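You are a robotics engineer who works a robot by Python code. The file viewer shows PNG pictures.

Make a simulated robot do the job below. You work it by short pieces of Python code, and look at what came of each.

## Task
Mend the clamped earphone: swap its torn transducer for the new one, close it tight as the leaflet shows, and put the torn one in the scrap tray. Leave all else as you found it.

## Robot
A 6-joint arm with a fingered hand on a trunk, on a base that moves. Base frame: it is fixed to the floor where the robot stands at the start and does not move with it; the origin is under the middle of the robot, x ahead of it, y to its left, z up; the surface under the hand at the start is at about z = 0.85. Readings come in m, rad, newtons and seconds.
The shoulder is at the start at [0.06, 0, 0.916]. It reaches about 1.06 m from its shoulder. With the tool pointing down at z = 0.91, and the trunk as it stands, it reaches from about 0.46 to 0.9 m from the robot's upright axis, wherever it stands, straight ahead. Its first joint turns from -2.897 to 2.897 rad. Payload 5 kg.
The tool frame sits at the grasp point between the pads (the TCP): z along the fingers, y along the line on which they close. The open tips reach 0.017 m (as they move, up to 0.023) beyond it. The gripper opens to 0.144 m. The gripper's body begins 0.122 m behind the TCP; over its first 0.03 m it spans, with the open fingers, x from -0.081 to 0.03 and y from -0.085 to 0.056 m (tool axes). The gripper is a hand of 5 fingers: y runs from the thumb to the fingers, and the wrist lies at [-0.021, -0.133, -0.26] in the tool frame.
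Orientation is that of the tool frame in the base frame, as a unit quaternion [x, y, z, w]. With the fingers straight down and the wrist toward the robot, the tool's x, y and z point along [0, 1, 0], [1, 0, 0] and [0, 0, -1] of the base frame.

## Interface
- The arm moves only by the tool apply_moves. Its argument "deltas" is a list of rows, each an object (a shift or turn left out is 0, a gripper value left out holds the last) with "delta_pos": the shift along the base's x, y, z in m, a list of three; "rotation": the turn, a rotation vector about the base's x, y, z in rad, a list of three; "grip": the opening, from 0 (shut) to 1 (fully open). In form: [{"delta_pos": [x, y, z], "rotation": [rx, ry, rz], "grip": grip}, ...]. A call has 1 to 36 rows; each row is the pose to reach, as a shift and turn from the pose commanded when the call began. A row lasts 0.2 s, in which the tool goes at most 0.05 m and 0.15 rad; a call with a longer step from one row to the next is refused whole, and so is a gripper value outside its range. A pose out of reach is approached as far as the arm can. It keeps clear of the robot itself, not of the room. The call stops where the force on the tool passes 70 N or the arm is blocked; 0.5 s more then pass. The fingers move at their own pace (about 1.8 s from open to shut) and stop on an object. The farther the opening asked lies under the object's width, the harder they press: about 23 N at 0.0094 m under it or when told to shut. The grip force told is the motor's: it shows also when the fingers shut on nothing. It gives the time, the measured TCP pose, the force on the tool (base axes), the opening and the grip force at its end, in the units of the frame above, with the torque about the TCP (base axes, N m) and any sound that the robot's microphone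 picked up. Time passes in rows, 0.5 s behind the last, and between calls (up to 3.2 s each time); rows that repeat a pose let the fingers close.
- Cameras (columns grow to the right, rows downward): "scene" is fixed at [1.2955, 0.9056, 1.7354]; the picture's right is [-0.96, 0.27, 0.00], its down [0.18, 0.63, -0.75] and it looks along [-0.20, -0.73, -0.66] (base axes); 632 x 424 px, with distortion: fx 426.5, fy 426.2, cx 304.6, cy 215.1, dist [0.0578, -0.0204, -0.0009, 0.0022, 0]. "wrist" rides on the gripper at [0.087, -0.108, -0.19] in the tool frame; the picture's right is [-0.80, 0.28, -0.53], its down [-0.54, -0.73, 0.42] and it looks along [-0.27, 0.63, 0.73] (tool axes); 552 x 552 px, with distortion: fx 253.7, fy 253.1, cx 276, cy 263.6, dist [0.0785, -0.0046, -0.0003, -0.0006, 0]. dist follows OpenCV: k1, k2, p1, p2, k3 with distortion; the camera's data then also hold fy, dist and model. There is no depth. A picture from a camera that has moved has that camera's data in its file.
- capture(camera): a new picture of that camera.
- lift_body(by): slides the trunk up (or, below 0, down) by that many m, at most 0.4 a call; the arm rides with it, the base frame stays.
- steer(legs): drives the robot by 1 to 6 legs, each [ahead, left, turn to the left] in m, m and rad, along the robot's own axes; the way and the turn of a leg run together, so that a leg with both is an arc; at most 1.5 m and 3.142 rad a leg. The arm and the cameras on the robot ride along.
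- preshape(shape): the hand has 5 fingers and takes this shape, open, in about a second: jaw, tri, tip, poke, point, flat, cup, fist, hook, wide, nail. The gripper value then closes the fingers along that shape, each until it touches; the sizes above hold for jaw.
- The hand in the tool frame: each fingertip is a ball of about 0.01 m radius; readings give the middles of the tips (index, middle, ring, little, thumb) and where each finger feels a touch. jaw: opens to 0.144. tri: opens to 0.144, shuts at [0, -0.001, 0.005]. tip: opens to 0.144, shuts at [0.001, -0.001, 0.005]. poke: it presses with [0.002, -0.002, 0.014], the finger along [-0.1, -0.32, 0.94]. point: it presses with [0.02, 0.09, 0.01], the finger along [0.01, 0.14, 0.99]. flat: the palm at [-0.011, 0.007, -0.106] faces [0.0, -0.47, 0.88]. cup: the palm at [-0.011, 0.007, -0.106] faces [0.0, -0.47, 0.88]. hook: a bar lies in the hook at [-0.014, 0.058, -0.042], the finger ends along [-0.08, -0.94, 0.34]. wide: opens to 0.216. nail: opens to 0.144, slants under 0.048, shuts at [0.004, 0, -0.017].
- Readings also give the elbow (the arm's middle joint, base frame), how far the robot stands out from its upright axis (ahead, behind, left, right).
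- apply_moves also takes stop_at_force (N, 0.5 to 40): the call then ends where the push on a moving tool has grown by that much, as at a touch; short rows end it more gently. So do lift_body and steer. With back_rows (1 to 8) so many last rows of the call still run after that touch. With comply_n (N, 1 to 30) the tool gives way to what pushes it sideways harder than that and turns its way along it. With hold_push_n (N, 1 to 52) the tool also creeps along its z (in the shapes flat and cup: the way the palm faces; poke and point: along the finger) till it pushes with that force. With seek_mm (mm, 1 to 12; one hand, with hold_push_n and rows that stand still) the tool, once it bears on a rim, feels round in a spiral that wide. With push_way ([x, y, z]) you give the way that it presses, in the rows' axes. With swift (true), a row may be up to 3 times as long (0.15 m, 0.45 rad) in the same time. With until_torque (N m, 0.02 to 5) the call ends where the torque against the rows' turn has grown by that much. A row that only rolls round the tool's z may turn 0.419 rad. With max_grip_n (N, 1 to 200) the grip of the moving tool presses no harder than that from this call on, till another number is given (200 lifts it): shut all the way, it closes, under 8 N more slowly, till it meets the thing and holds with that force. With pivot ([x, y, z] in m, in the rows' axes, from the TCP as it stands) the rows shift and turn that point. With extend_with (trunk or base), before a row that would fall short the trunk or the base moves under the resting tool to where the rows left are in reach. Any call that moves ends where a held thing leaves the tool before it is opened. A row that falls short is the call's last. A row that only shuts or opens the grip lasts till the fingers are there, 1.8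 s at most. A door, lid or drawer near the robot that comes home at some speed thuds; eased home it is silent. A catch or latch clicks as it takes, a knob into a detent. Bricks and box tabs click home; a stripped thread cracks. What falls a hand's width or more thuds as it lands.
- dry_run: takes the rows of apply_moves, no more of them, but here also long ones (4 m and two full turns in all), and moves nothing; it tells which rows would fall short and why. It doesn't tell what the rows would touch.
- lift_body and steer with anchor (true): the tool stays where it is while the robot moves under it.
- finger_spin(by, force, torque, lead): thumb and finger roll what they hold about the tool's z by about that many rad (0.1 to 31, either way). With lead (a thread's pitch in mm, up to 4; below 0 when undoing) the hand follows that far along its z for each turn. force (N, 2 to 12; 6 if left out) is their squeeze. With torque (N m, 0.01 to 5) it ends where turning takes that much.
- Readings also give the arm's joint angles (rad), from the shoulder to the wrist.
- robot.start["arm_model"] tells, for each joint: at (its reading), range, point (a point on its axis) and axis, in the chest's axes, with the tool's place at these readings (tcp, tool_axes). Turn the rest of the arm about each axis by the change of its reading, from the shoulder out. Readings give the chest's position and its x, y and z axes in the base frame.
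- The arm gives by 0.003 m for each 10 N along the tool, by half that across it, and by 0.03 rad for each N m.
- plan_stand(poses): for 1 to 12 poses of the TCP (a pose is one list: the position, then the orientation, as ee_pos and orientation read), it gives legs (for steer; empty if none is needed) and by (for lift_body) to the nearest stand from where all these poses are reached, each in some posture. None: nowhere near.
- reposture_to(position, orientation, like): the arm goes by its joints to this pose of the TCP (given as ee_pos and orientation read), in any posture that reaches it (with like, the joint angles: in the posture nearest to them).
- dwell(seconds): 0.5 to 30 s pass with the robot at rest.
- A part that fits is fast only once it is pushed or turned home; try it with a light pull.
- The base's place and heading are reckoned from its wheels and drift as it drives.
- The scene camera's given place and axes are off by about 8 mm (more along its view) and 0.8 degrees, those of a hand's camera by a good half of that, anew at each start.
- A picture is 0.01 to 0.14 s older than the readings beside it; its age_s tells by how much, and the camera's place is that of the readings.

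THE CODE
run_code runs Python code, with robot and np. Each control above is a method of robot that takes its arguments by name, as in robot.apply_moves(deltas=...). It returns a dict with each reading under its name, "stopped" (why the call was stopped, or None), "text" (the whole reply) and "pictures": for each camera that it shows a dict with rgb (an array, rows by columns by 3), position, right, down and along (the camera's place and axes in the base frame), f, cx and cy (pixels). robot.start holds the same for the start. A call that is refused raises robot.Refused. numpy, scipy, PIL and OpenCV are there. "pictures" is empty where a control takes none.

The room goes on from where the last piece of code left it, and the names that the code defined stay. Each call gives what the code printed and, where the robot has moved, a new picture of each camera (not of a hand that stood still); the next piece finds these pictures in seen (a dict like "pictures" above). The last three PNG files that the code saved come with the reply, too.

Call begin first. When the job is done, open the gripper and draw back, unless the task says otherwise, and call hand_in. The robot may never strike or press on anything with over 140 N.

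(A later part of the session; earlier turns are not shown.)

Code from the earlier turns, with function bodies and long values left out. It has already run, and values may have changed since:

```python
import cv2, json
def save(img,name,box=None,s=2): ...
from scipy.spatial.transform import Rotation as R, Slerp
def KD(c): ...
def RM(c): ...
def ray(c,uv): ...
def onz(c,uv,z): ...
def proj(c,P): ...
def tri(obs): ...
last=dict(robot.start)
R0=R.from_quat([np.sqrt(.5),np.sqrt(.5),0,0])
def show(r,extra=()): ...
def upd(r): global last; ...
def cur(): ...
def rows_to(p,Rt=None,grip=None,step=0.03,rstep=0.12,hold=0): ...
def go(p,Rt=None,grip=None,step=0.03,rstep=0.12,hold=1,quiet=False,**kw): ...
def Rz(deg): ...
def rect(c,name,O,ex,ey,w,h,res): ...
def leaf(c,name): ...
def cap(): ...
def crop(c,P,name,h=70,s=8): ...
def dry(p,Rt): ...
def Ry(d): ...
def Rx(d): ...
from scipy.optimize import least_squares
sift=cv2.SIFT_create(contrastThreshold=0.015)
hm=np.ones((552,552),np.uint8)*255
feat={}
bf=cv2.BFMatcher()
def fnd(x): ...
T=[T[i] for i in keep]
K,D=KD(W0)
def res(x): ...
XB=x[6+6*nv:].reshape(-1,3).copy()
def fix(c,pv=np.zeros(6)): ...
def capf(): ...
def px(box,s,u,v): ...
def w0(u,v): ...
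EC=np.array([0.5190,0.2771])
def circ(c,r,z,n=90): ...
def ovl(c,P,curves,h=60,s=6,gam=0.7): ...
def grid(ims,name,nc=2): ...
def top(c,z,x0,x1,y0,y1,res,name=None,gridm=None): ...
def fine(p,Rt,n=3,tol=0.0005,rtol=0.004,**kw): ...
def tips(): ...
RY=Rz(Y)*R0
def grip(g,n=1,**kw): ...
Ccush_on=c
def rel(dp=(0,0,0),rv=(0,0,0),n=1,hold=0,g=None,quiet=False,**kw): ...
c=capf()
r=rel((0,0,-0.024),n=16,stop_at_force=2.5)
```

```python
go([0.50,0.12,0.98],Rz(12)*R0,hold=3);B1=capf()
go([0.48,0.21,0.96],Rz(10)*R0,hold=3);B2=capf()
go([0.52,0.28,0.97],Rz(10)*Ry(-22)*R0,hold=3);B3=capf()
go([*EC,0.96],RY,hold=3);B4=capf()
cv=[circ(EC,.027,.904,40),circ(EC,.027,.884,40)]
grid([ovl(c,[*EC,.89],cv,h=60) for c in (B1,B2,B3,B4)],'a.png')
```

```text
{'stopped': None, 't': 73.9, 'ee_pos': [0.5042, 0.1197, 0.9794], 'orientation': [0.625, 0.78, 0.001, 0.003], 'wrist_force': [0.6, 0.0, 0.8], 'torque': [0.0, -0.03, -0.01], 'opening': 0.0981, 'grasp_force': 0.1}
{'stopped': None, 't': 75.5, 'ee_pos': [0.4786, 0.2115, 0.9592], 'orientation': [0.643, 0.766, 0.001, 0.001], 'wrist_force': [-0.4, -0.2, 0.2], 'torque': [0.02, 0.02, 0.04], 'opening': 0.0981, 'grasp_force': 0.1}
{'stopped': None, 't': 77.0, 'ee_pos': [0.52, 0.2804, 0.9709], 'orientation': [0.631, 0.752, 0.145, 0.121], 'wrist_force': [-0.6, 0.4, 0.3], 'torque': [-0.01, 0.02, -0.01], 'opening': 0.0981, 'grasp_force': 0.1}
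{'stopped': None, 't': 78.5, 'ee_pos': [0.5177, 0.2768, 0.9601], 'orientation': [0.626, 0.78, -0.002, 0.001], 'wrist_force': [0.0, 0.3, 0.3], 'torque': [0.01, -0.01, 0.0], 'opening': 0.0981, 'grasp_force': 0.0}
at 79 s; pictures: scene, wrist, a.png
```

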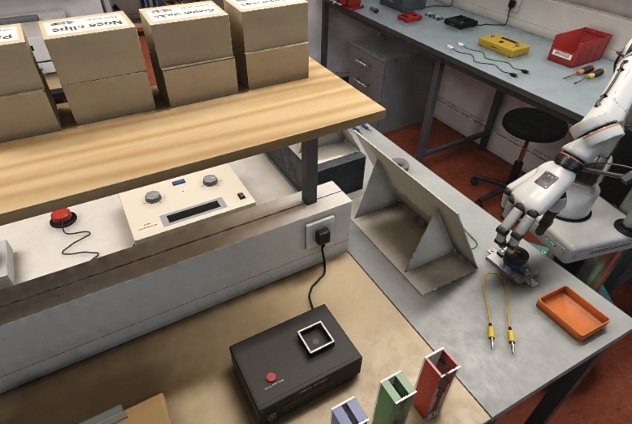

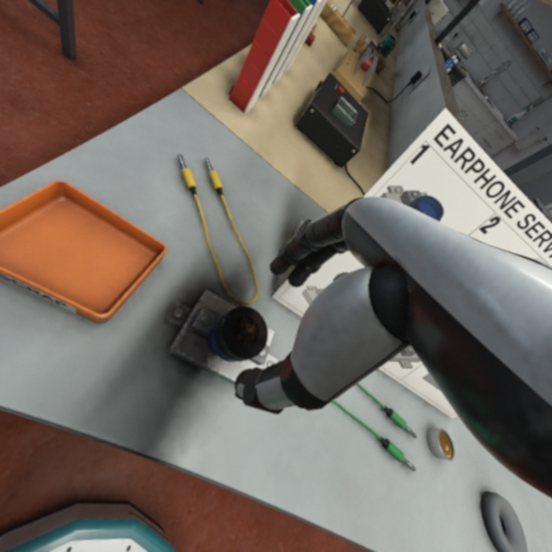

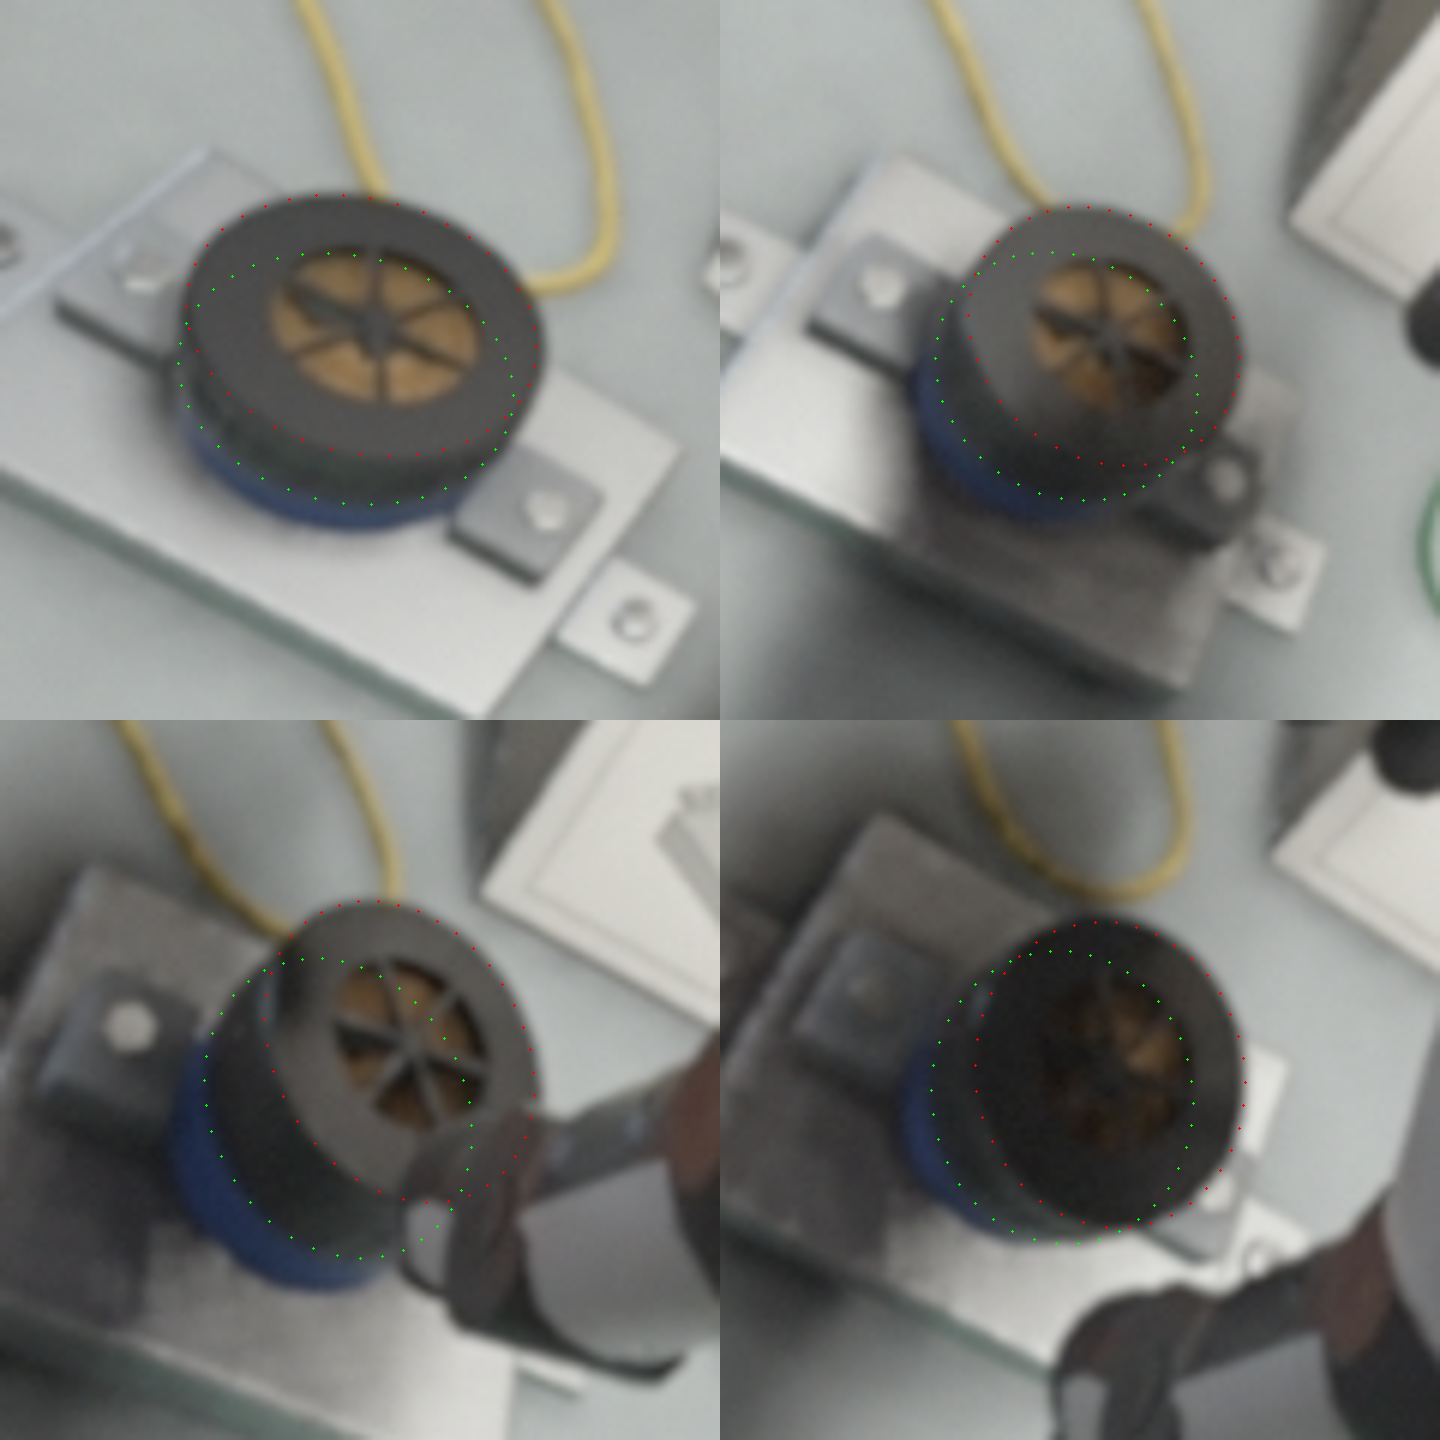

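```python
MD=[];MI=[]
for i,t in enumerate(T):
    for n,uv in t:
        js=np.where(np.abs(feat[n][0]-np.array(uv)).max(1)<0.08)[0]
        for j in js: MD.append(feat[n][1][j]);MI.append(i)
MD=np.array(MD);MI=np.array(MI)
good=np.array([len(t)>=3 for t in T])
MD=MD[good[MI]];MI=MI[good[MI]]
def loc(c,verbose=True):
    g=cv2.resize(cv2.cvtColor(c['rgb'],cv2.COLOR_RGB2GRAY),None,fx=2,fy=2,interpolation=cv2.INTER_CUBIC)
    k,d=sift.detectAndCompute(g,cv2.resize(hm,None,fx=2,fy=2))
    uv=np.array([((p.pt[0]+.25)/2-.5,(p.pt[1]+.25)/2-.5) for p in k])
    ms=bf.match(d,MD);U=[];X=[]
    for m in ms:
        P=XB[MI[m.trainIdx]]
        if m.distance<260 and (P-c['position'])@c['along']>0.05 and np.linalg.norm(proj(c,P)[0]-uv[m.queryIdx])<5: U.append(uv[m.queryIdx]);X.append(P)
    U=np.array(U);X=np.array(X)
    un=cv2.undistortPointsIter(U[:,None],K,D,None,None,(3,50,1e-9))[:,0];M=RM(c);C=c['position']
    def f(p):
        Q=(X-C-p[:3])@(R.from_rotvec(p[3:]).as_matrix()@M);e=(Q[:,:2]/Q[:,2:]-un)*253/.35
        e=e/(1+(e**2).sum(1,keepdims=True)/4)**.25
        return np.r_[e.ravel(),p[:3]/.002,p[3:]/.005]
    s=least_squares(f,np.zeros(6),x_scale=.001);p=s.x;dR=R.from_rotvec(p[3:])
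    o=dict(c);o['position']=C+p[:3];o['right'],o['down'],o['along']=(dR.as_matrix()@M).T
    o['tp']=C+p[:3]+dR.apply(c['ee']-C);o['tR']=dR*R.from_quat(c['q'])
    if verbose: print('loc n',len(U),'true-read tcp mm',((o['tp']-c['ee'])*1000).round(1),'rot mrad',(p[3:]*1000).round(1),'med',np.median(abs(s.fun[:-6])).round(2))
    return o
L=[loc(c) for c in (B1,B2,B3,B4,Ccush_on)]
print(L[4]['tp'],L[4]['tp']+L[4]['tR'].apply([-.0005,-.0037,.005]))
grid([top(c,.9035,EC[0]-.035,EC[0]+.035,EC[1]-.035,EC[1]+.035,.0001,gridm=.01) for c in L[:4]],'a.png')
```

```text
loc n 230 true-read tcp mm [-0.8 -0.  -0.8] rot mrad [0.2 0.8 0.2] med 0.33
loc n 248 true-read tcp mm [-1.   0.2  0.7] rot mrad [-2.5  0.8 -0.4] med 0.29
loc n 73 true-read tcp mm [-0.6  0.7 -0.6] rot mrad [ 0.7  0.5 -0.2] med 0.63
loc n 201 true-read tcp mm [-1.1 -0.6  0.7] rot mrad [0.3 2.3 1.2] med 0.34
loc n 134 true-read tcp mm [-0.2 -0.1  0.1] rot mrad [ 0.2  0.7 -0.7] med 0.65
[0.5195 0.2777 0.9109] [0.5159 0.2764 0.9059]
at 79 s; pictures: a.png
```

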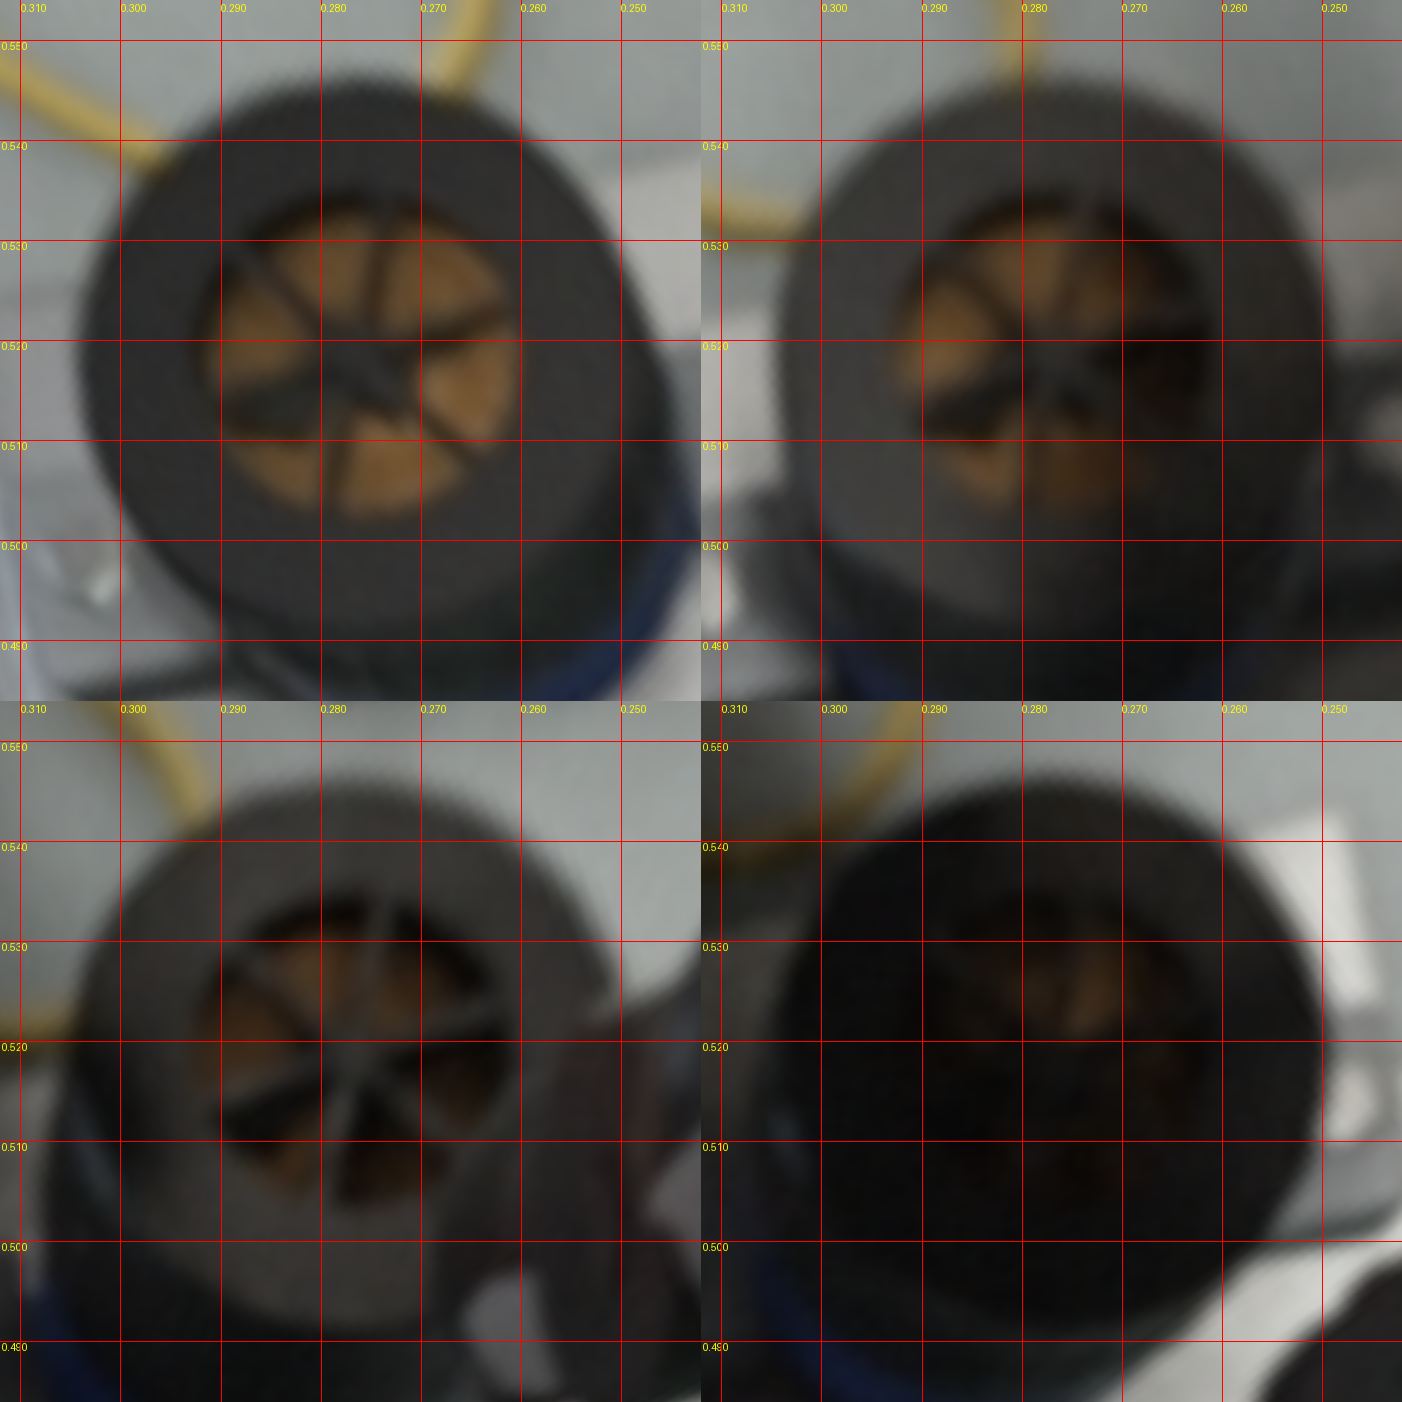

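```python
EC=np.array([0.5187,0.2770])
go([*EC,0.94],Rz(-20)*R0,grip=0.58,hold=2)
r=go([*EC,0.901],Rz(-20)*R0,step=0.008,stop_at_force=4)
fine(np.array([*EC,0.901]),Rz(-20)*R0)
for a in (-30,100,120): 
    print(robot.dry_run(deltas=[{'rotation':[0,0,np.radians(a)*i/10]} for i in range(1,11)])['text'].split('\n')[0])
c=loc(capf())
r=grip(0.0,3,max_grip_n=20)
def tcen(r=None):
    r=r or last
    t=np.array([r['touch'][i] for i in (0,1,4)],float)
    A=np.c_[2*t[:,:2],np.ones(3)];s=np.linalg.solve(A,(t[:,:2]**2).sum(1));return np.array([s[0],s[1],t[:,2].mean()]),np.sqrt(s[2]+s[0]**2+s[1]**2)
print(r['touch'],r['fingertips'],r.get('mean force'))
c=loc(capf());ct,rr=tcen();print(ct,rr,c['tp']+c['tR'].apply(ct),c['tR'].inv().apply(np.r_[EC,.896]-c['tp']))
grid([ovl(c,[*EC,.9],[circ(EC,.0273,.9035),tips()],h=80,s=6)],'a.png',1)
```

```text
{'stopped': None, 't': 80.3, 'ee_pos': [0.5194, 0.2776, 0.9399], 'orientation': [0.82, 0.572, 0.002, 0.0], 'wrist_force': [0.7, 0.4, 0.3], 'torque': [-0.01, 0.0, 0.0], 'opening': 0.0835, 'grasp_force': 0.0}
{'stopped': None, 't': 82.4, 'ee_pos': [0.5178, 0.2751, 0.9014], 'orientation': [0.82, 0.572, 0.002, 0.0], 'wrist_force': [0.1, -0.1, 0.2], 'torque': [-0.01, 0.03, -0.02], 'opening': 0.0835, 'grasp_force': 0.1}
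err [ 0.9 -2.2  0. ] [-0.4913 -2.786  -3.5562] [0.2, 0.5, 0.7]
every row is in reach
every row is in reach
every row is in reach
loc n 86 true-read tcp mm [-0.3  1.1 -1.1] rot mrad [-0.2  1.7 -0.8] med 1.02
{'stopped': None, 't': 87.5, 'ee_pos': [0.5193, 0.2747, 0.9007], 'orientation': [0.82, 0.572, 0.0, 0.002], 'wrist_force': [0.1, -1.2, -0.6], 'torque': [0.01, 0.06, -0.03], 'opening': 0.049, 'grasp_force': 20.1}
[[0.01, 0.0239, 0.0045], [-0.0101, 0.0254, 0.005], None, None, [-0.0013, -0.0308, 0.0048]] [[0.0139, 0.0315, 0.0048], [-0.0126, 0.0322, 0.0047], [-0.0346, -0.0097, -0.0857], [-0.0512, -0.0102, -0.0928], [0.0009, -0.0382, 0.0038]] [-0.03, 0.06, -0.07]
loc n 79 true-read tcp mm [-0.3  1.2 -1.1] rot mrad [-0.8  1.4 -1. ] med 1.01
[-0.002  -0.0021  0.0048] 0.02868154996439114 [0.5163 0.2747 0.8949] [ 0.0009 -0.0006  0.0036]
at 88 s; pictures: scene, wrist, a.png
```

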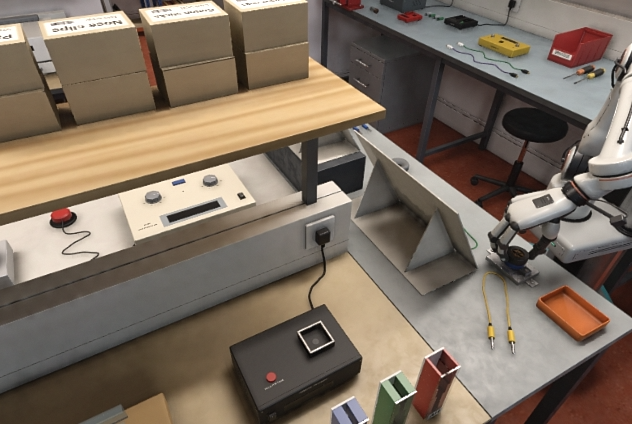

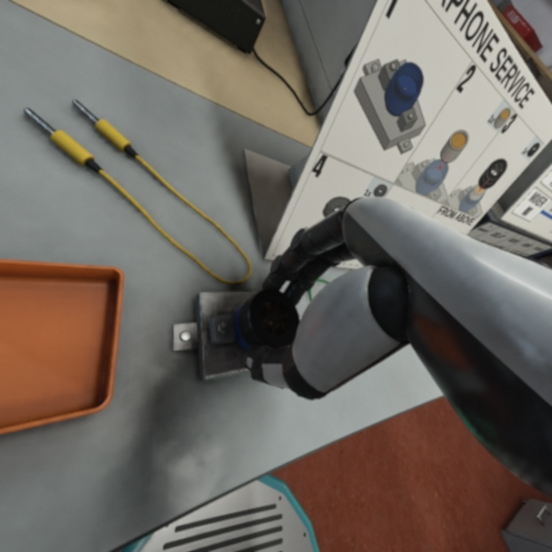

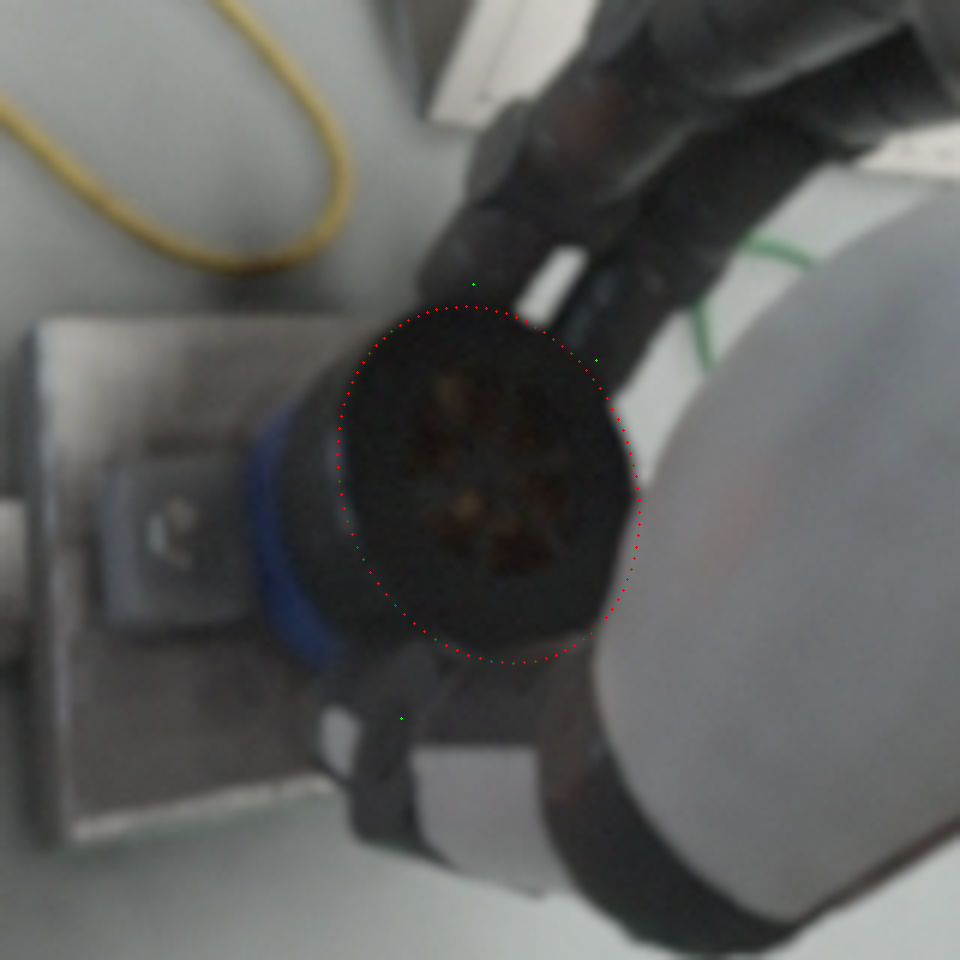

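```python
def yaw(r=None):
    r=r or last
    return np.degrees((R.from_quat(r['orientation'])*R0.inv()).as_rotvec()[2])
def turn(deg,dz=0,per=4,piv=(0,-0.0015,0.005),hold=0,**kw):
    p,Rc=cur()
    r=rel((0,0,dz),(0,0,np.radians(deg)),n=max(1,int(np.ceil(abs(deg)/per))),hold=hold,quiet=True,pivot=Rc.apply(piv).tolist(),**kw)
    print('yaw %.1f'%yaw(),'p',r['ee_pos'],'F',r['wrist_force'],'T',r['torque'],'op',r['opening'],r['grasp_force'],'tips',np.array(r['fingertips'])[[0,1,4],0])
    return r
for i in range(5):
    r=turn(4,per=2,until_torque=1.0)
    if r['stopped']:break
```

```text
yaw -16.1 p [0.5193, 0.2748, 0.9009] F [0.6, -2.6, 0.3] T [-0.02, 0.08, -0.12] op 0.0472 20.1 tips [ 0.0139 -0.0116  0.0015]
yaw -12.0 p [0.5197, 0.2751, 0.9009] F [-1.3, -1.7, 0.7] T [-0.02, 0.06, -0.08] op 0.0473 20.0 tips [ 0.0139 -0.0118  0.    ]
yaw -8.1 p [0.5197, 0.2751, 0.901] F [-0.2, -0.2, -0.2] T [-0.01, 0.09, -0.07] op 0.0472 20.1 tips [ 0.0139 -0.0122  0.    ]
yaw -3.9 p [0.5195, 0.2752, 0.901] F [1.6, -0.2, 1.2] T [0.01, 0.01, -0.05] op 0.0472 19.6 tips [ 0.0139 -0.0122  0.    ]
yaw 0.0 p [0.5197, 0.2753, 0.901] F [-0.7, 0.7, 0.7] T [0.01, 0.09, -0.03] op 0.0468 19.7 tips [ 0.0139 -0.0122  0.    ]
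at 91 s; pictures: scene, wrist
```

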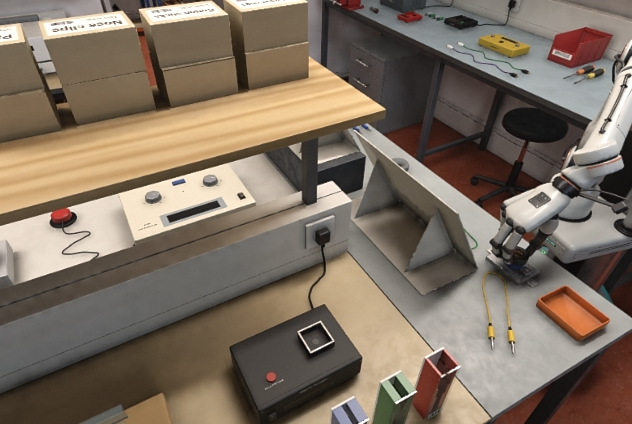

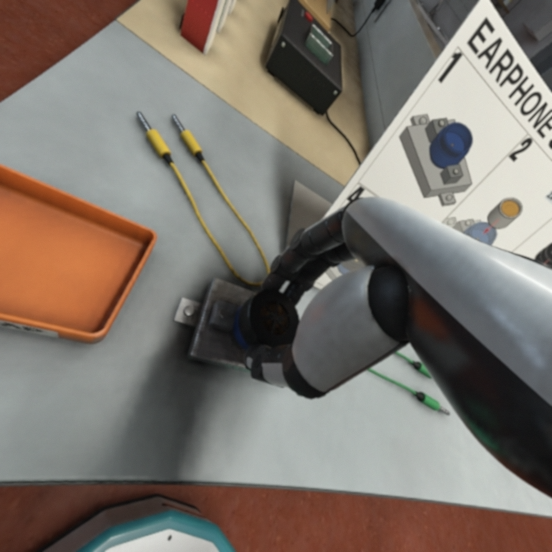

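```python
for i in range(6):
    r=turn(15,dz=0.0001,per=5,until_torque=0.6)
    if r['stopped'] or np.linalg.norm(r['wrist_force'])>10:break
r=upd(robot.dwell(seconds=0.6));print(r['text'])
```

```text
yaw 15.3 p [0.5191, 0.2783, 0.9005] F [0.5, 2.2, 0.7] T [-0.01, 0.04, -0.02] op 0.0472 20.0 tips [ 0.0139 -0.0122  0.    ]
yaw 30.1 p [0.5192, 0.2781, 0.9014] F [0.3, 0.7, 0.3] T [-0.01, 0.03, -0.02] op 0.0469 19.9 tips [ 0.0139 -0.0122  0.    ]
yaw 45.1 p [0.5188, 0.2775, 0.9003] F [-0.7, 1.1, 1.6] T [-0.01, 0.03, -0.05] op 0.0469 19.6 tips [ 0.0139 -0.0122  0.    ]
yaw 60.1 p [0.5185, 0.2778, 0.9004] F [-1.8, -0.2, 2.7] T [-0.04, 0.06, -0.04] op 0.0469 19.6 tips [ 0.0139 -0.0122  0.0002]
yaw 74.8 p [0.5181, 0.2778, 0.9011] F [-0.9, 2.9, 0.6] T [0.02, -0.03, -0.04] op 0.0469 20.1 tips [ 0.0139 -0.0122  0.0002]
yaw 90.3 p [0.5177, 0.2779, 0.9012] F [-1.5, 2.9, 0.1] T [-0.06, -0.02, -0.01] op 0.0468 20.3 tips [ 0.0139 -0.0122  0.0002]
t: 97.7
ee_pos: [0.5176, 0.2779, 0.9012]
orientation: [-0.003, 1.0, 0.002, 0.0]
wrist_force: [-1.4, 3.0, 0.4]
mean force: [-1.51, 3.35, -0.02]
torque: [0.03, -0.06, -0.01]
opening: 0.0468
grasp_force: 20.2
shape: tri
fingertips: [[0.0139, 0.0315, 0.0048], [-0.0122, 0.0329, 0.0055], [-0.0357, -0.0059, -0.0931], [-0.0515, -0.0055, -0.0999], [0.0002, -0.0382, 0.004]]
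touch: [[0.0101, 0.0251, 0.0047], [-0.0101, 0.0252, 0.0057], -, -, [-0.0006, -0.0308, 0.0039]]
joint angles: [-0.29, 0.169, 0.0, 1.731, 0.318, 1.342, -1.932]
elbow: [0.1575, 0.0281, 1.261]
trunk travel left (down, up): [-0.325, 0.265]
robot x, y, heading: [-0.0005, -0.001, 0.001]
stands out: [0.606, 0.319, 0.364, 0.319]
chest position: [0.0006, 0.0012, 0.9161]
chest axes: [[1.0, 0.0, -0.0008], [0.0, 1.0, -0.0012], [0.0008, 0.0012, 1.0]]
at 98 s; pictures: scene, wrist
```

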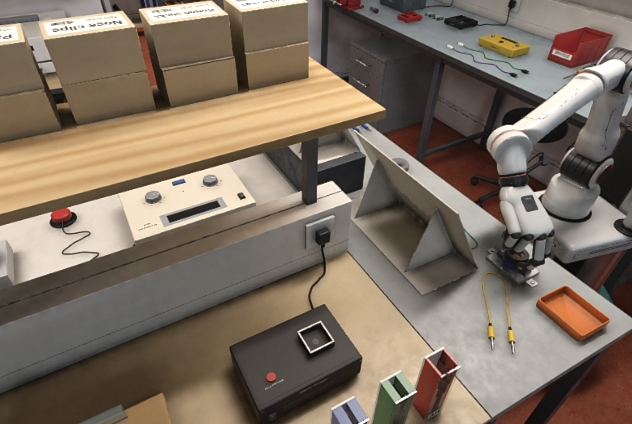

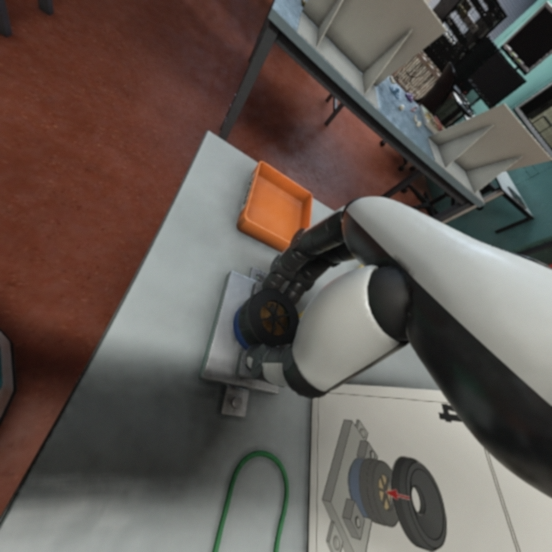

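```python
tot=110.3
z0=cur()[0][2]
r=rel((0,0,0.005),n=5,stop_at_force=4,hold=1)
c=loc(capf());grid([top(c,.904,EC[0]-.035,EC[0]+.035,EC[1]-.035,EC[1]+.035,.0001,gridm=.01)],'a.png',1)
```

```text
{'stopped': "stopped in row 5: the force on the tool changed by as much as was asked; the commanded pose now lies on the row's line, as far along as the tool got", 't': 99.2, 'ee_pos': [0.5167, 0.2785, 0.9019], 'orientation': [-0.002, 1.0, 0.002, 0.0], 'wrist_force': [0.1, 1.8, -0.4], 'torque': [0.02, -0.04, -0.03], 'opening': 0.0462, 'grasp_force': 19.9}
loc n 9 true-read tcp mm [ 0.3  0.1 -0.4] rot mrad [ 2.  -0.8  2. ] med 1.51
at 99 s; pictures: scene, wrist, a.png
```

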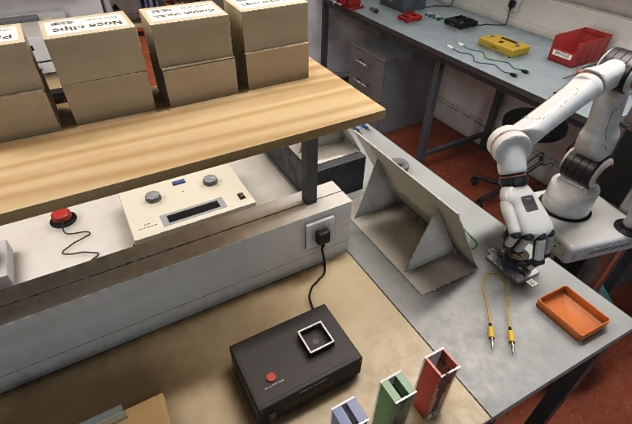

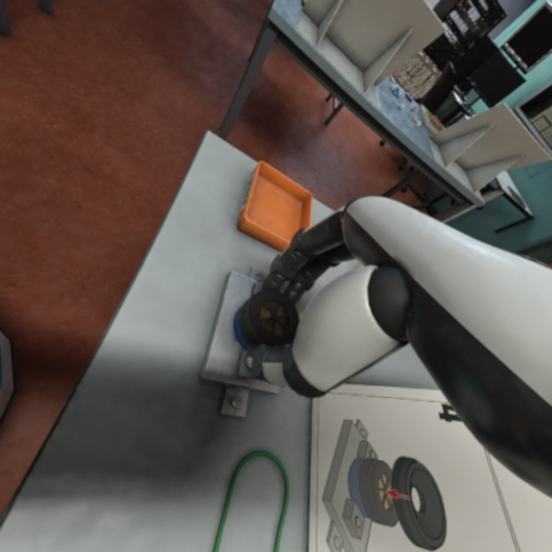

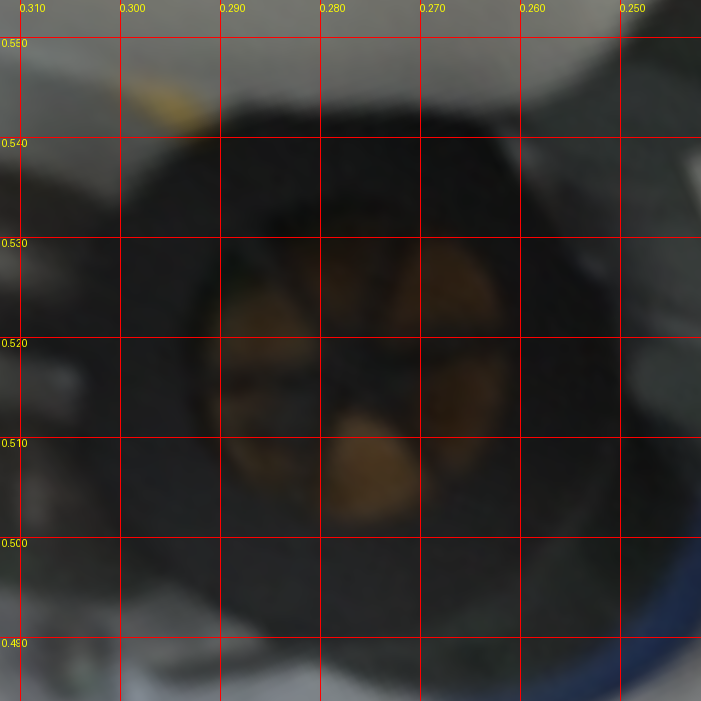

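```python
def regrip(y,z,g_open=0.55,force=15):
    upd(robot.apply_moves(deltas=[{'grip':g_open}]))
    Rt=Rz(y)*R0
    p=np.r_[EC,z]+Rt.apply([0,0.001,0])
    go(p,Rt,rstep=0.14,hold=2,quiet=True)
    fine(p,Rt,n=1,tol=0.0012,rtol=.01)
    r=upd(robot.apply_moves(deltas=[{'grip':0.0}]*3,max_grip_n=force))
    print('grip',r['opening'],r['grasp_force'],r.get('mean force'),r['touch'])
    return r
def unscrew(z):
    global tot
    regrip(-30,z); y0=yaw()
    for i in range(6):
        r=turn(20,dz=0.0002,per=5,until_torque=0.6)
        if r['stopped'] or np.linalg.norm(r['wrist_force'])>10:break
    tot+=yaw()-y0;print('total',tot)
    return rel((0,0,0.006),n=6,stop_at_force=4,hold=1)
r=unscrew(0.9015)
```

```text
err [-0.466  0.7    0.2  ] [ 2.268  -7.9283  0.0254] [-0.1, 0.0, -0.2]
grip 0.0479 15.3 [-0.13, 0.13, 0.04] [[0.0102, 0.0229, 0.0049], [-0.0118, 0.0252, 0.0048], None, None, [-0.0001, -0.0314, 0.0037]]
yaw -10.2 p [0.52, 0.2769, 0.9018] F [-2.3, 3.9, -0.8] T [0.05, 0.04, -0.04] op 0.048 15.4 tips [ 0.013  -0.0125  0.001 ]
yaw 10.1 p [0.5199, 0.28, 0.9015] F [-2.4, 5.6, 0.3] T [0.03, 0.04, -0.1] op 0.0478 15.3 tips [ 0.013  -0.0125  0.001 ]
yaw 30.0 p [0.5186, 0.2805, 0.9024] F [-5.9, 5.0, 0.0] T [0.01, 0.05, -0.07] op 0.0478 14.7 tips [ 0.014  -0.0115  0.0003]
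yaw 49.8 p [0.5176, 0.2812, 0.9022] F [-5.6, 4.4, 0.8] T [0.02, 0.02, -0.05] op 0.0478 14.7 tips [ 0.0129 -0.0124  0.0003]
yaw 69.7 p [0.5162, 0.2801, 0.9023] F [-5.6, 0.9, -0.2] T [0.02, -0.01, -0.02] op 0.0477 14.9 tips [ 0.0129 -0.0124  0.0003]
yaw 90.0 p [0.5154, 0.2807, 0.9022] F [-7.7, -0.3, 0.2] T [0.04, 0.03, -0.07] op 0.0477 14.6 tips [ 0.0129 -0.0124  0.0003]
total 230.1987572456057
{'stopped': "stopped in row 4: the force on the tool changed by as much as was asked; the commanded pose now lies on the row's line, as far along as the tool got", 't': 115.5, 'ee_pos': [0.5151, 0.2804, 0.9024], 'orientation': [0.002, 1.0, 0.003, -0.006], 'wrist_force': [-3.9, 0.1, -0.4], 'torque': [0.07, 0.05, -0.06], 'opening': 0.0462, 'grasp_force': 14.7}
at 116 s; pictures: scene, wrist
```

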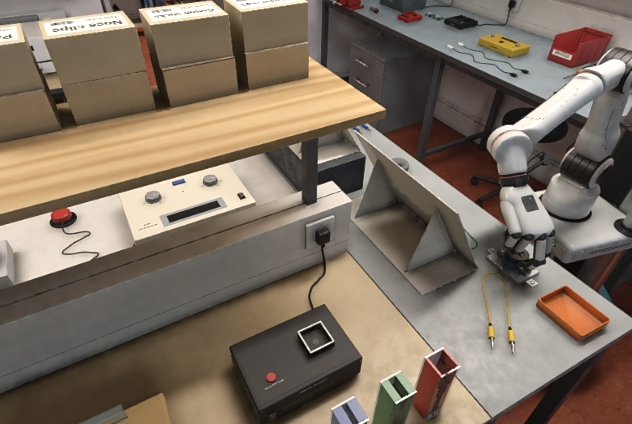

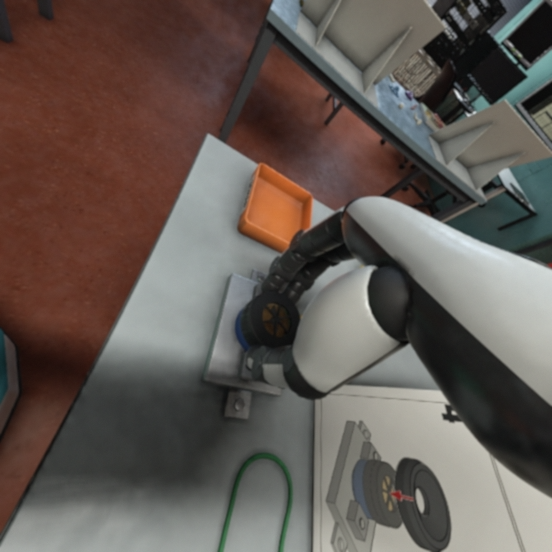

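```python
ECr=np.array([0.5163,0.2768])
def regrip(y,z,g_open=0.55,force=15):
    global PIV
    upd(robot.apply_moves(deltas=[{'grip':g_open}]))
    Rt=Rz(y)*R0
    p=np.r_[ECr,z]+Rt.apply([0,0.002,0])
    go(p,Rt,rstep=0.14,hold=2,quiet=True)
    fine(p,Rt,n=1,tol=0.0012,rtol=.01)
    r=upd(robot.apply_moves(deltas=[{'grip':0.0}]*3,max_grip_n=force))
    print('grip',r['opening'],r['grasp_force'],r.get('mean force'),r['touch'])
    p,Rc=cur();PIV=Rc.inv().apply(np.r_[ECr,p[2]-.005]-p);print('piv',PIV)
    return r
def unscrew(z):
    global tot
    regrip(-30,z); y0=yaw()
    for i in range(6):
        r=turn(20,dz=0.0002,per=5,piv=PIV,until_torque=0.6)
        if r['stopped'] or np.linalg.norm(r['wrist_force'])>10:break
    tot+=yaw()-y0;print('total',tot)
    return rel((0,0,0.006),n=6,stop_at_force=4,hold=1)
r=unscrew(0.902)
```

```text
err [0.7679 1.6    2.2   ] [-2.2672  7.9254 -2.7057] [0.1, -0.6, 0.0]
grip 0.0482 15.4 [0.45, -0.34, -0.15] [[0.0094, 0.0251, 0.0061], [-0.0109, 0.0261, 0.0066], None, None, [-0.001, -0.0293, 0.0049]]
piv [-0.0014 -0.0021  0.005 ]
yaw -10.0 p [0.5188, 0.2775, 0.9038] F [2.4, -1.1, 0.1] T [-0.02, 0.0, -0.06] op 0.0479 14.9 tips [ 0.013  -0.0122  0.0008]
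yaw 10.1 p [0.5191, 0.278, 0.903] F [1.5, -1.0, 0.4] T [-0.02, -0.01, 0.0] op 0.0479 14.9 tips [ 0.013  -0.0122  0.    ]
yaw 29.8 p [0.5172, 0.2787, 0.9022] F [2.3, -0.7, -0.5] T [-0.04, -0.08, -0.02] op 0.0477 14.8 tips [ 0.013  -0.0122  0.    ]
yaw 50.0 p [0.5169, 0.2791, 0.9024] F [1.5, -3.7, 0.1] T [-0.03, -0.04, -0.04] op 0.0479 15.4 tips [ 0.0113 -0.0122  0.0013]
yaw 70.2 p [0.5162, 0.2796, 0.9032] F [4.8, -2.7, 0.9] T [0.02, 0.0, -0.05] op 0.0476 14.8 tips [ 0.0113 -0.0122 -0.0006]
yaw 90.2 p [0.5153, 0.2795, 0.9051] F [2.3, -1.9, -0.6] T [0.0, 0.02, -0.01] op 0.048 15.1 tips [ 0.0113 -0.0122  0.0003]
total 350.5823673010786
{'stopped': "stopped in row 3: the force on the tool changed by as much as was asked; the commanded pose now lies on the row's line, as far along as the tool got", 't': 132.0, 'ee_pos': [0.5153, 0.2795, 0.9051], 'orientation': [-0.001, 1.0, -0.001, 0.002], 'wrist_force': [3.3, -2.1, 0.7], 'torque': [-0.01, -0.04, -0.02], 'opening': 0.048, 'grasp_force': 15.5}
at 132 s; pictures: scene, wrist
```

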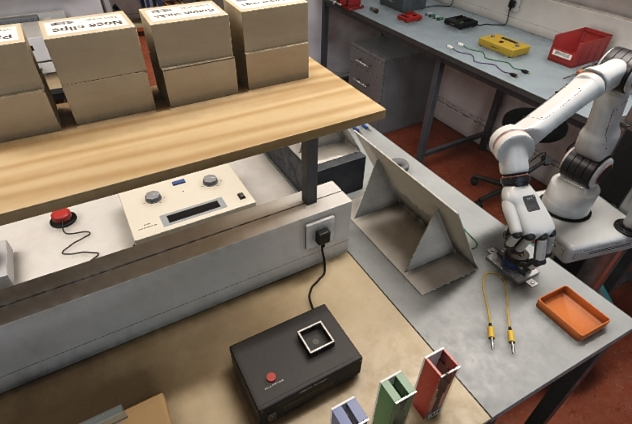

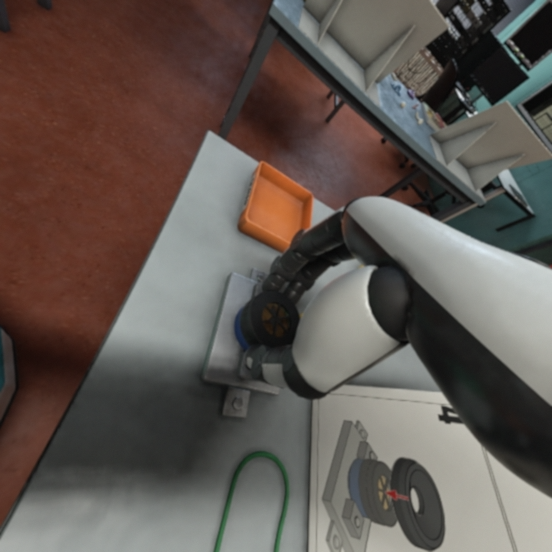

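```python
ECr=np.array([0.5172,0.2768])
r=unscrew(0.903)
```

```text
err [0.4679 0.5    0.7   ] [-3.7321  2.4642  0.0254] [0.5, 0.6, 0.2]
grip 0.0468 14.7 [1.0, -0.34, 0.38] [[0.0107, 0.0237, 0.006], [-0.0111, 0.0251, 0.0055], None, None, [0.0006, -0.0295, 0.0038]]
piv [-0.0006 -0.0022  0.005 ]
yaw -10.3 p [0.5186, 0.2769, 0.9045] F [3.3, -0.2, -0.1] T [-0.04, -0.07, -0.03] op 0.0465 15.0 tips [ 0.0129 -0.0118  0.0015]
yaw 10.1 p [0.5181, 0.2772, 0.9041] F [2.4, -1.9, -0.6] T [0.0, -0.06, -0.02] op 0.0465 15.1 tips [ 0.0129 -0.0118  0.0001]
yaw 30.2 p [0.5177, 0.2777, 0.9045] F [4.5, 2.5, -2.7] T [0.04, -0.07, -0.03] op 0.0462 15.2 tips [ 0.0129 -0.0118  0.0001]
yaw 50.0 p [0.5189, 0.2792, 0.9046] F [3.2, 0.7, -0.8] T [-0.03, 0.0, -0.02] op 0.0462 15.0 tips [ 0.0129 -0.0118  0.0001]
yaw 70.3 p [0.5169, 0.2801, 0.9039] F [3.6, 2.2, -0.2] T [0.05, -0.03, -0.07] op 0.047 15.2 tips [ 0.0129 -0.0125  0.0001]
yaw 90.3 p [0.5159, 0.2798, 0.9053] F [1.8, 2.1, -2.8] T [0.0, 0.0, 0.01] op 0.047 15.4 tips [ 0.0129 -0.0125  0.0001]
total 470.9243366865911
{'stopped': "stopped in row 4: the force on the tool changed by as much as was asked; the commanded pose now lies on the row's line, as far along as the tool got", 't': 147.7, 'ee_pos': [0.5156, 0.2799, 0.9052], 'orientation': [-0.003, 1.0, 0.0, 0.002], 'wrist_force': [1.8, 3.2, -0.8], 'torque': [0.0, 0.0, 0.02], 'opening': 0.047, 'grasp_force': 15.3}
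at 148 s; pictures: scene, wrist
```

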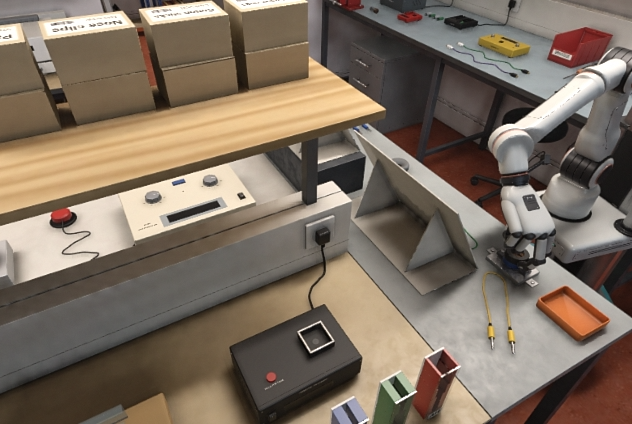

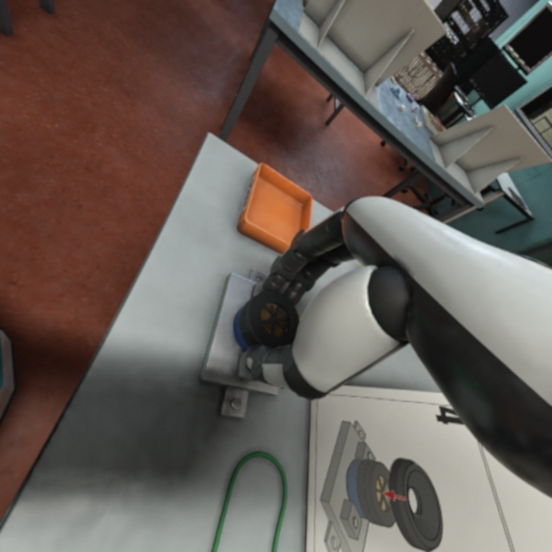

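```python
r=unscrew(0.9035)
```

```text
err [1.4679 1.7    0.6   ] [ 1.4636  5.4622 -2.7057] [-0.1, 1.0, 0.1]
grip 0.0475 14.9 [0.09, 0.13, 0.03] [[0.0105, 0.0228, 0.0058], [-0.0103, 0.0245, 0.0056], None, None, [-0.0017, -0.031, 0.0039]]
piv [-0.002  -0.0024  0.005 ]
yaw -10.2 p [0.5191, 0.2777, 0.9044] F [-0.4, 1.0, -0.6] T [0.0, -0.05, -0.02] op 0.0469 15.3 tips [ 0.0121 -0.0115  0.0014]
yaw 10.1 p [0.5193, 0.2793, 0.9042] F [-1.2, 3.1, 0.7] T [0.01, 0.02, -0.03] op 0.0469 14.9 tips [ 0.0121 -0.0115  0.0003]
yaw 30.1 p [0.5179, 0.2811, 0.9043] F [-0.9, 4.5, -0.2] T [0.03, -0.08, -0.05] op 0.0469 15.1 tips [ 0.0121 -0.0115  0.0003]
yaw 50.0 p [0.5173, 0.2798, 0.9035] F [-1.2, 4.1, 0.0] T [0.03, -0.04, -0.05] op 0.0468 15.6 tips [ 0.0121 -0.0114  0.0003]
yaw 70.0 p [0.5156, 0.2803, 0.9053] F [-3.8, 3.5, -0.2] T [0.1, 0.0, 0.02] op 0.0469 15.2 tips [ 0.0121 -0.0114 -0.0008]
yaw 90.0 p [0.5147, 0.2793, 0.9035] F [-1.7, 2.7, -0.1] T [0.03, 0.04, 0.0] op 0.0468 15.0 tips [ 0.0132 -0.0114 -0.0008]
total 591.1777955415664
{'stopped': "stopped in row 3: the force on the tool changed by as much as was asked; the commanded pose now lies on the row's line, as far along as the tool got", 't': 164.5, 'ee_pos': [0.5149, 0.2792, 0.9037], 'orientation': [0.0, 1.0, -0.004, 0.002], 'wrist_force': [-2.2, 2.9, -0.7], 'torque': [0.01, -0.05, 0.0], 'opening': 0.0458, 'grasp_force': 15.4}
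at 164 s; pictures: scene, wrist
```

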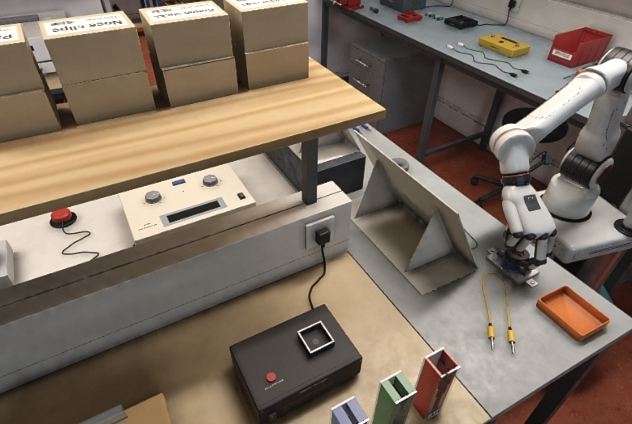

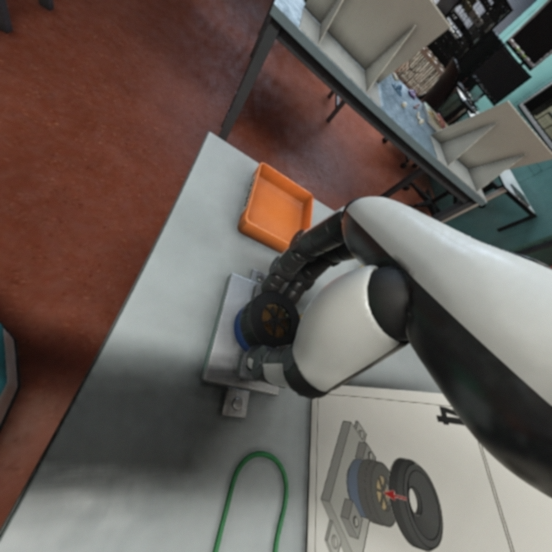

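```python
grip(0.58)
rel((0,0,0.05),n=4,quiet=True)
go([0.50,0.26,0.97],Rz(10)*R0,hold=0,quiet=True)
go([0.48,0.21,0.96],Rz(10)*R0,hold=3);C2=loc(capf())
go([0.52,0.28,0.97],Rz(10)*Ry(-22)*R0,hold=3);C3=loc(capf())
cv=[circ(EC,.0273,.9035,40),circ(EC,.0273,.884,40),circ(EC,.0273,.9075,40)]
grid([ovl(c,[*EC,.89],cv,h=45,s=8) for c in (L[1],L[2],C2,C3)],'a.png')
```

```text
{'stopped': None, 't': 166.2, 'ee_pos': [0.514, 0.2782, 0.9051], 'orientation': [-0.001, 1.0, -0.005, 0.001], 'wrist_force': [-0.6, 0.1, 0.2], 'torque': [-0.01, 0.02, -0.01], 'opening': 0.0844, 'grasp_force': 0.0}
{'stopped': None, 't': 171.7, 'ee_pos': [0.4802, 0.2109, 0.9606], 'orientation': [0.643, 0.766, 0.0, 0.002], 'wrist_force': [-0.5, 0.2, 0.4], 'torque': [-0.01, 0.02, -0.03], 'opening': 0.0845, 'grasp_force': 0.1}
loc n 270 true-read tcp mm [ 0.3 -0.6 -0.9] rot mrad [ 1.2 -0.5 -0. ] med 0.3
{'stopped': None, 't': 173.2, 'ee_pos': [0.5204, 0.2803, 0.9686], 'orientation': [0.631, 0.752, 0.146, 0.121], 'wrist_force': [-0.5, 0.1, 0.0], 'torque': [0.01, 0.02, -0.01], 'opening': 0.0845, 'grasp_force': 0.1}
loc n 60 true-read tcp mm [-0.9  1.  -1.2] rot mrad [ 0.7  3.1 -1.2] med 0.65
at 173 s; pictures: scene, wrist, a.png
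```

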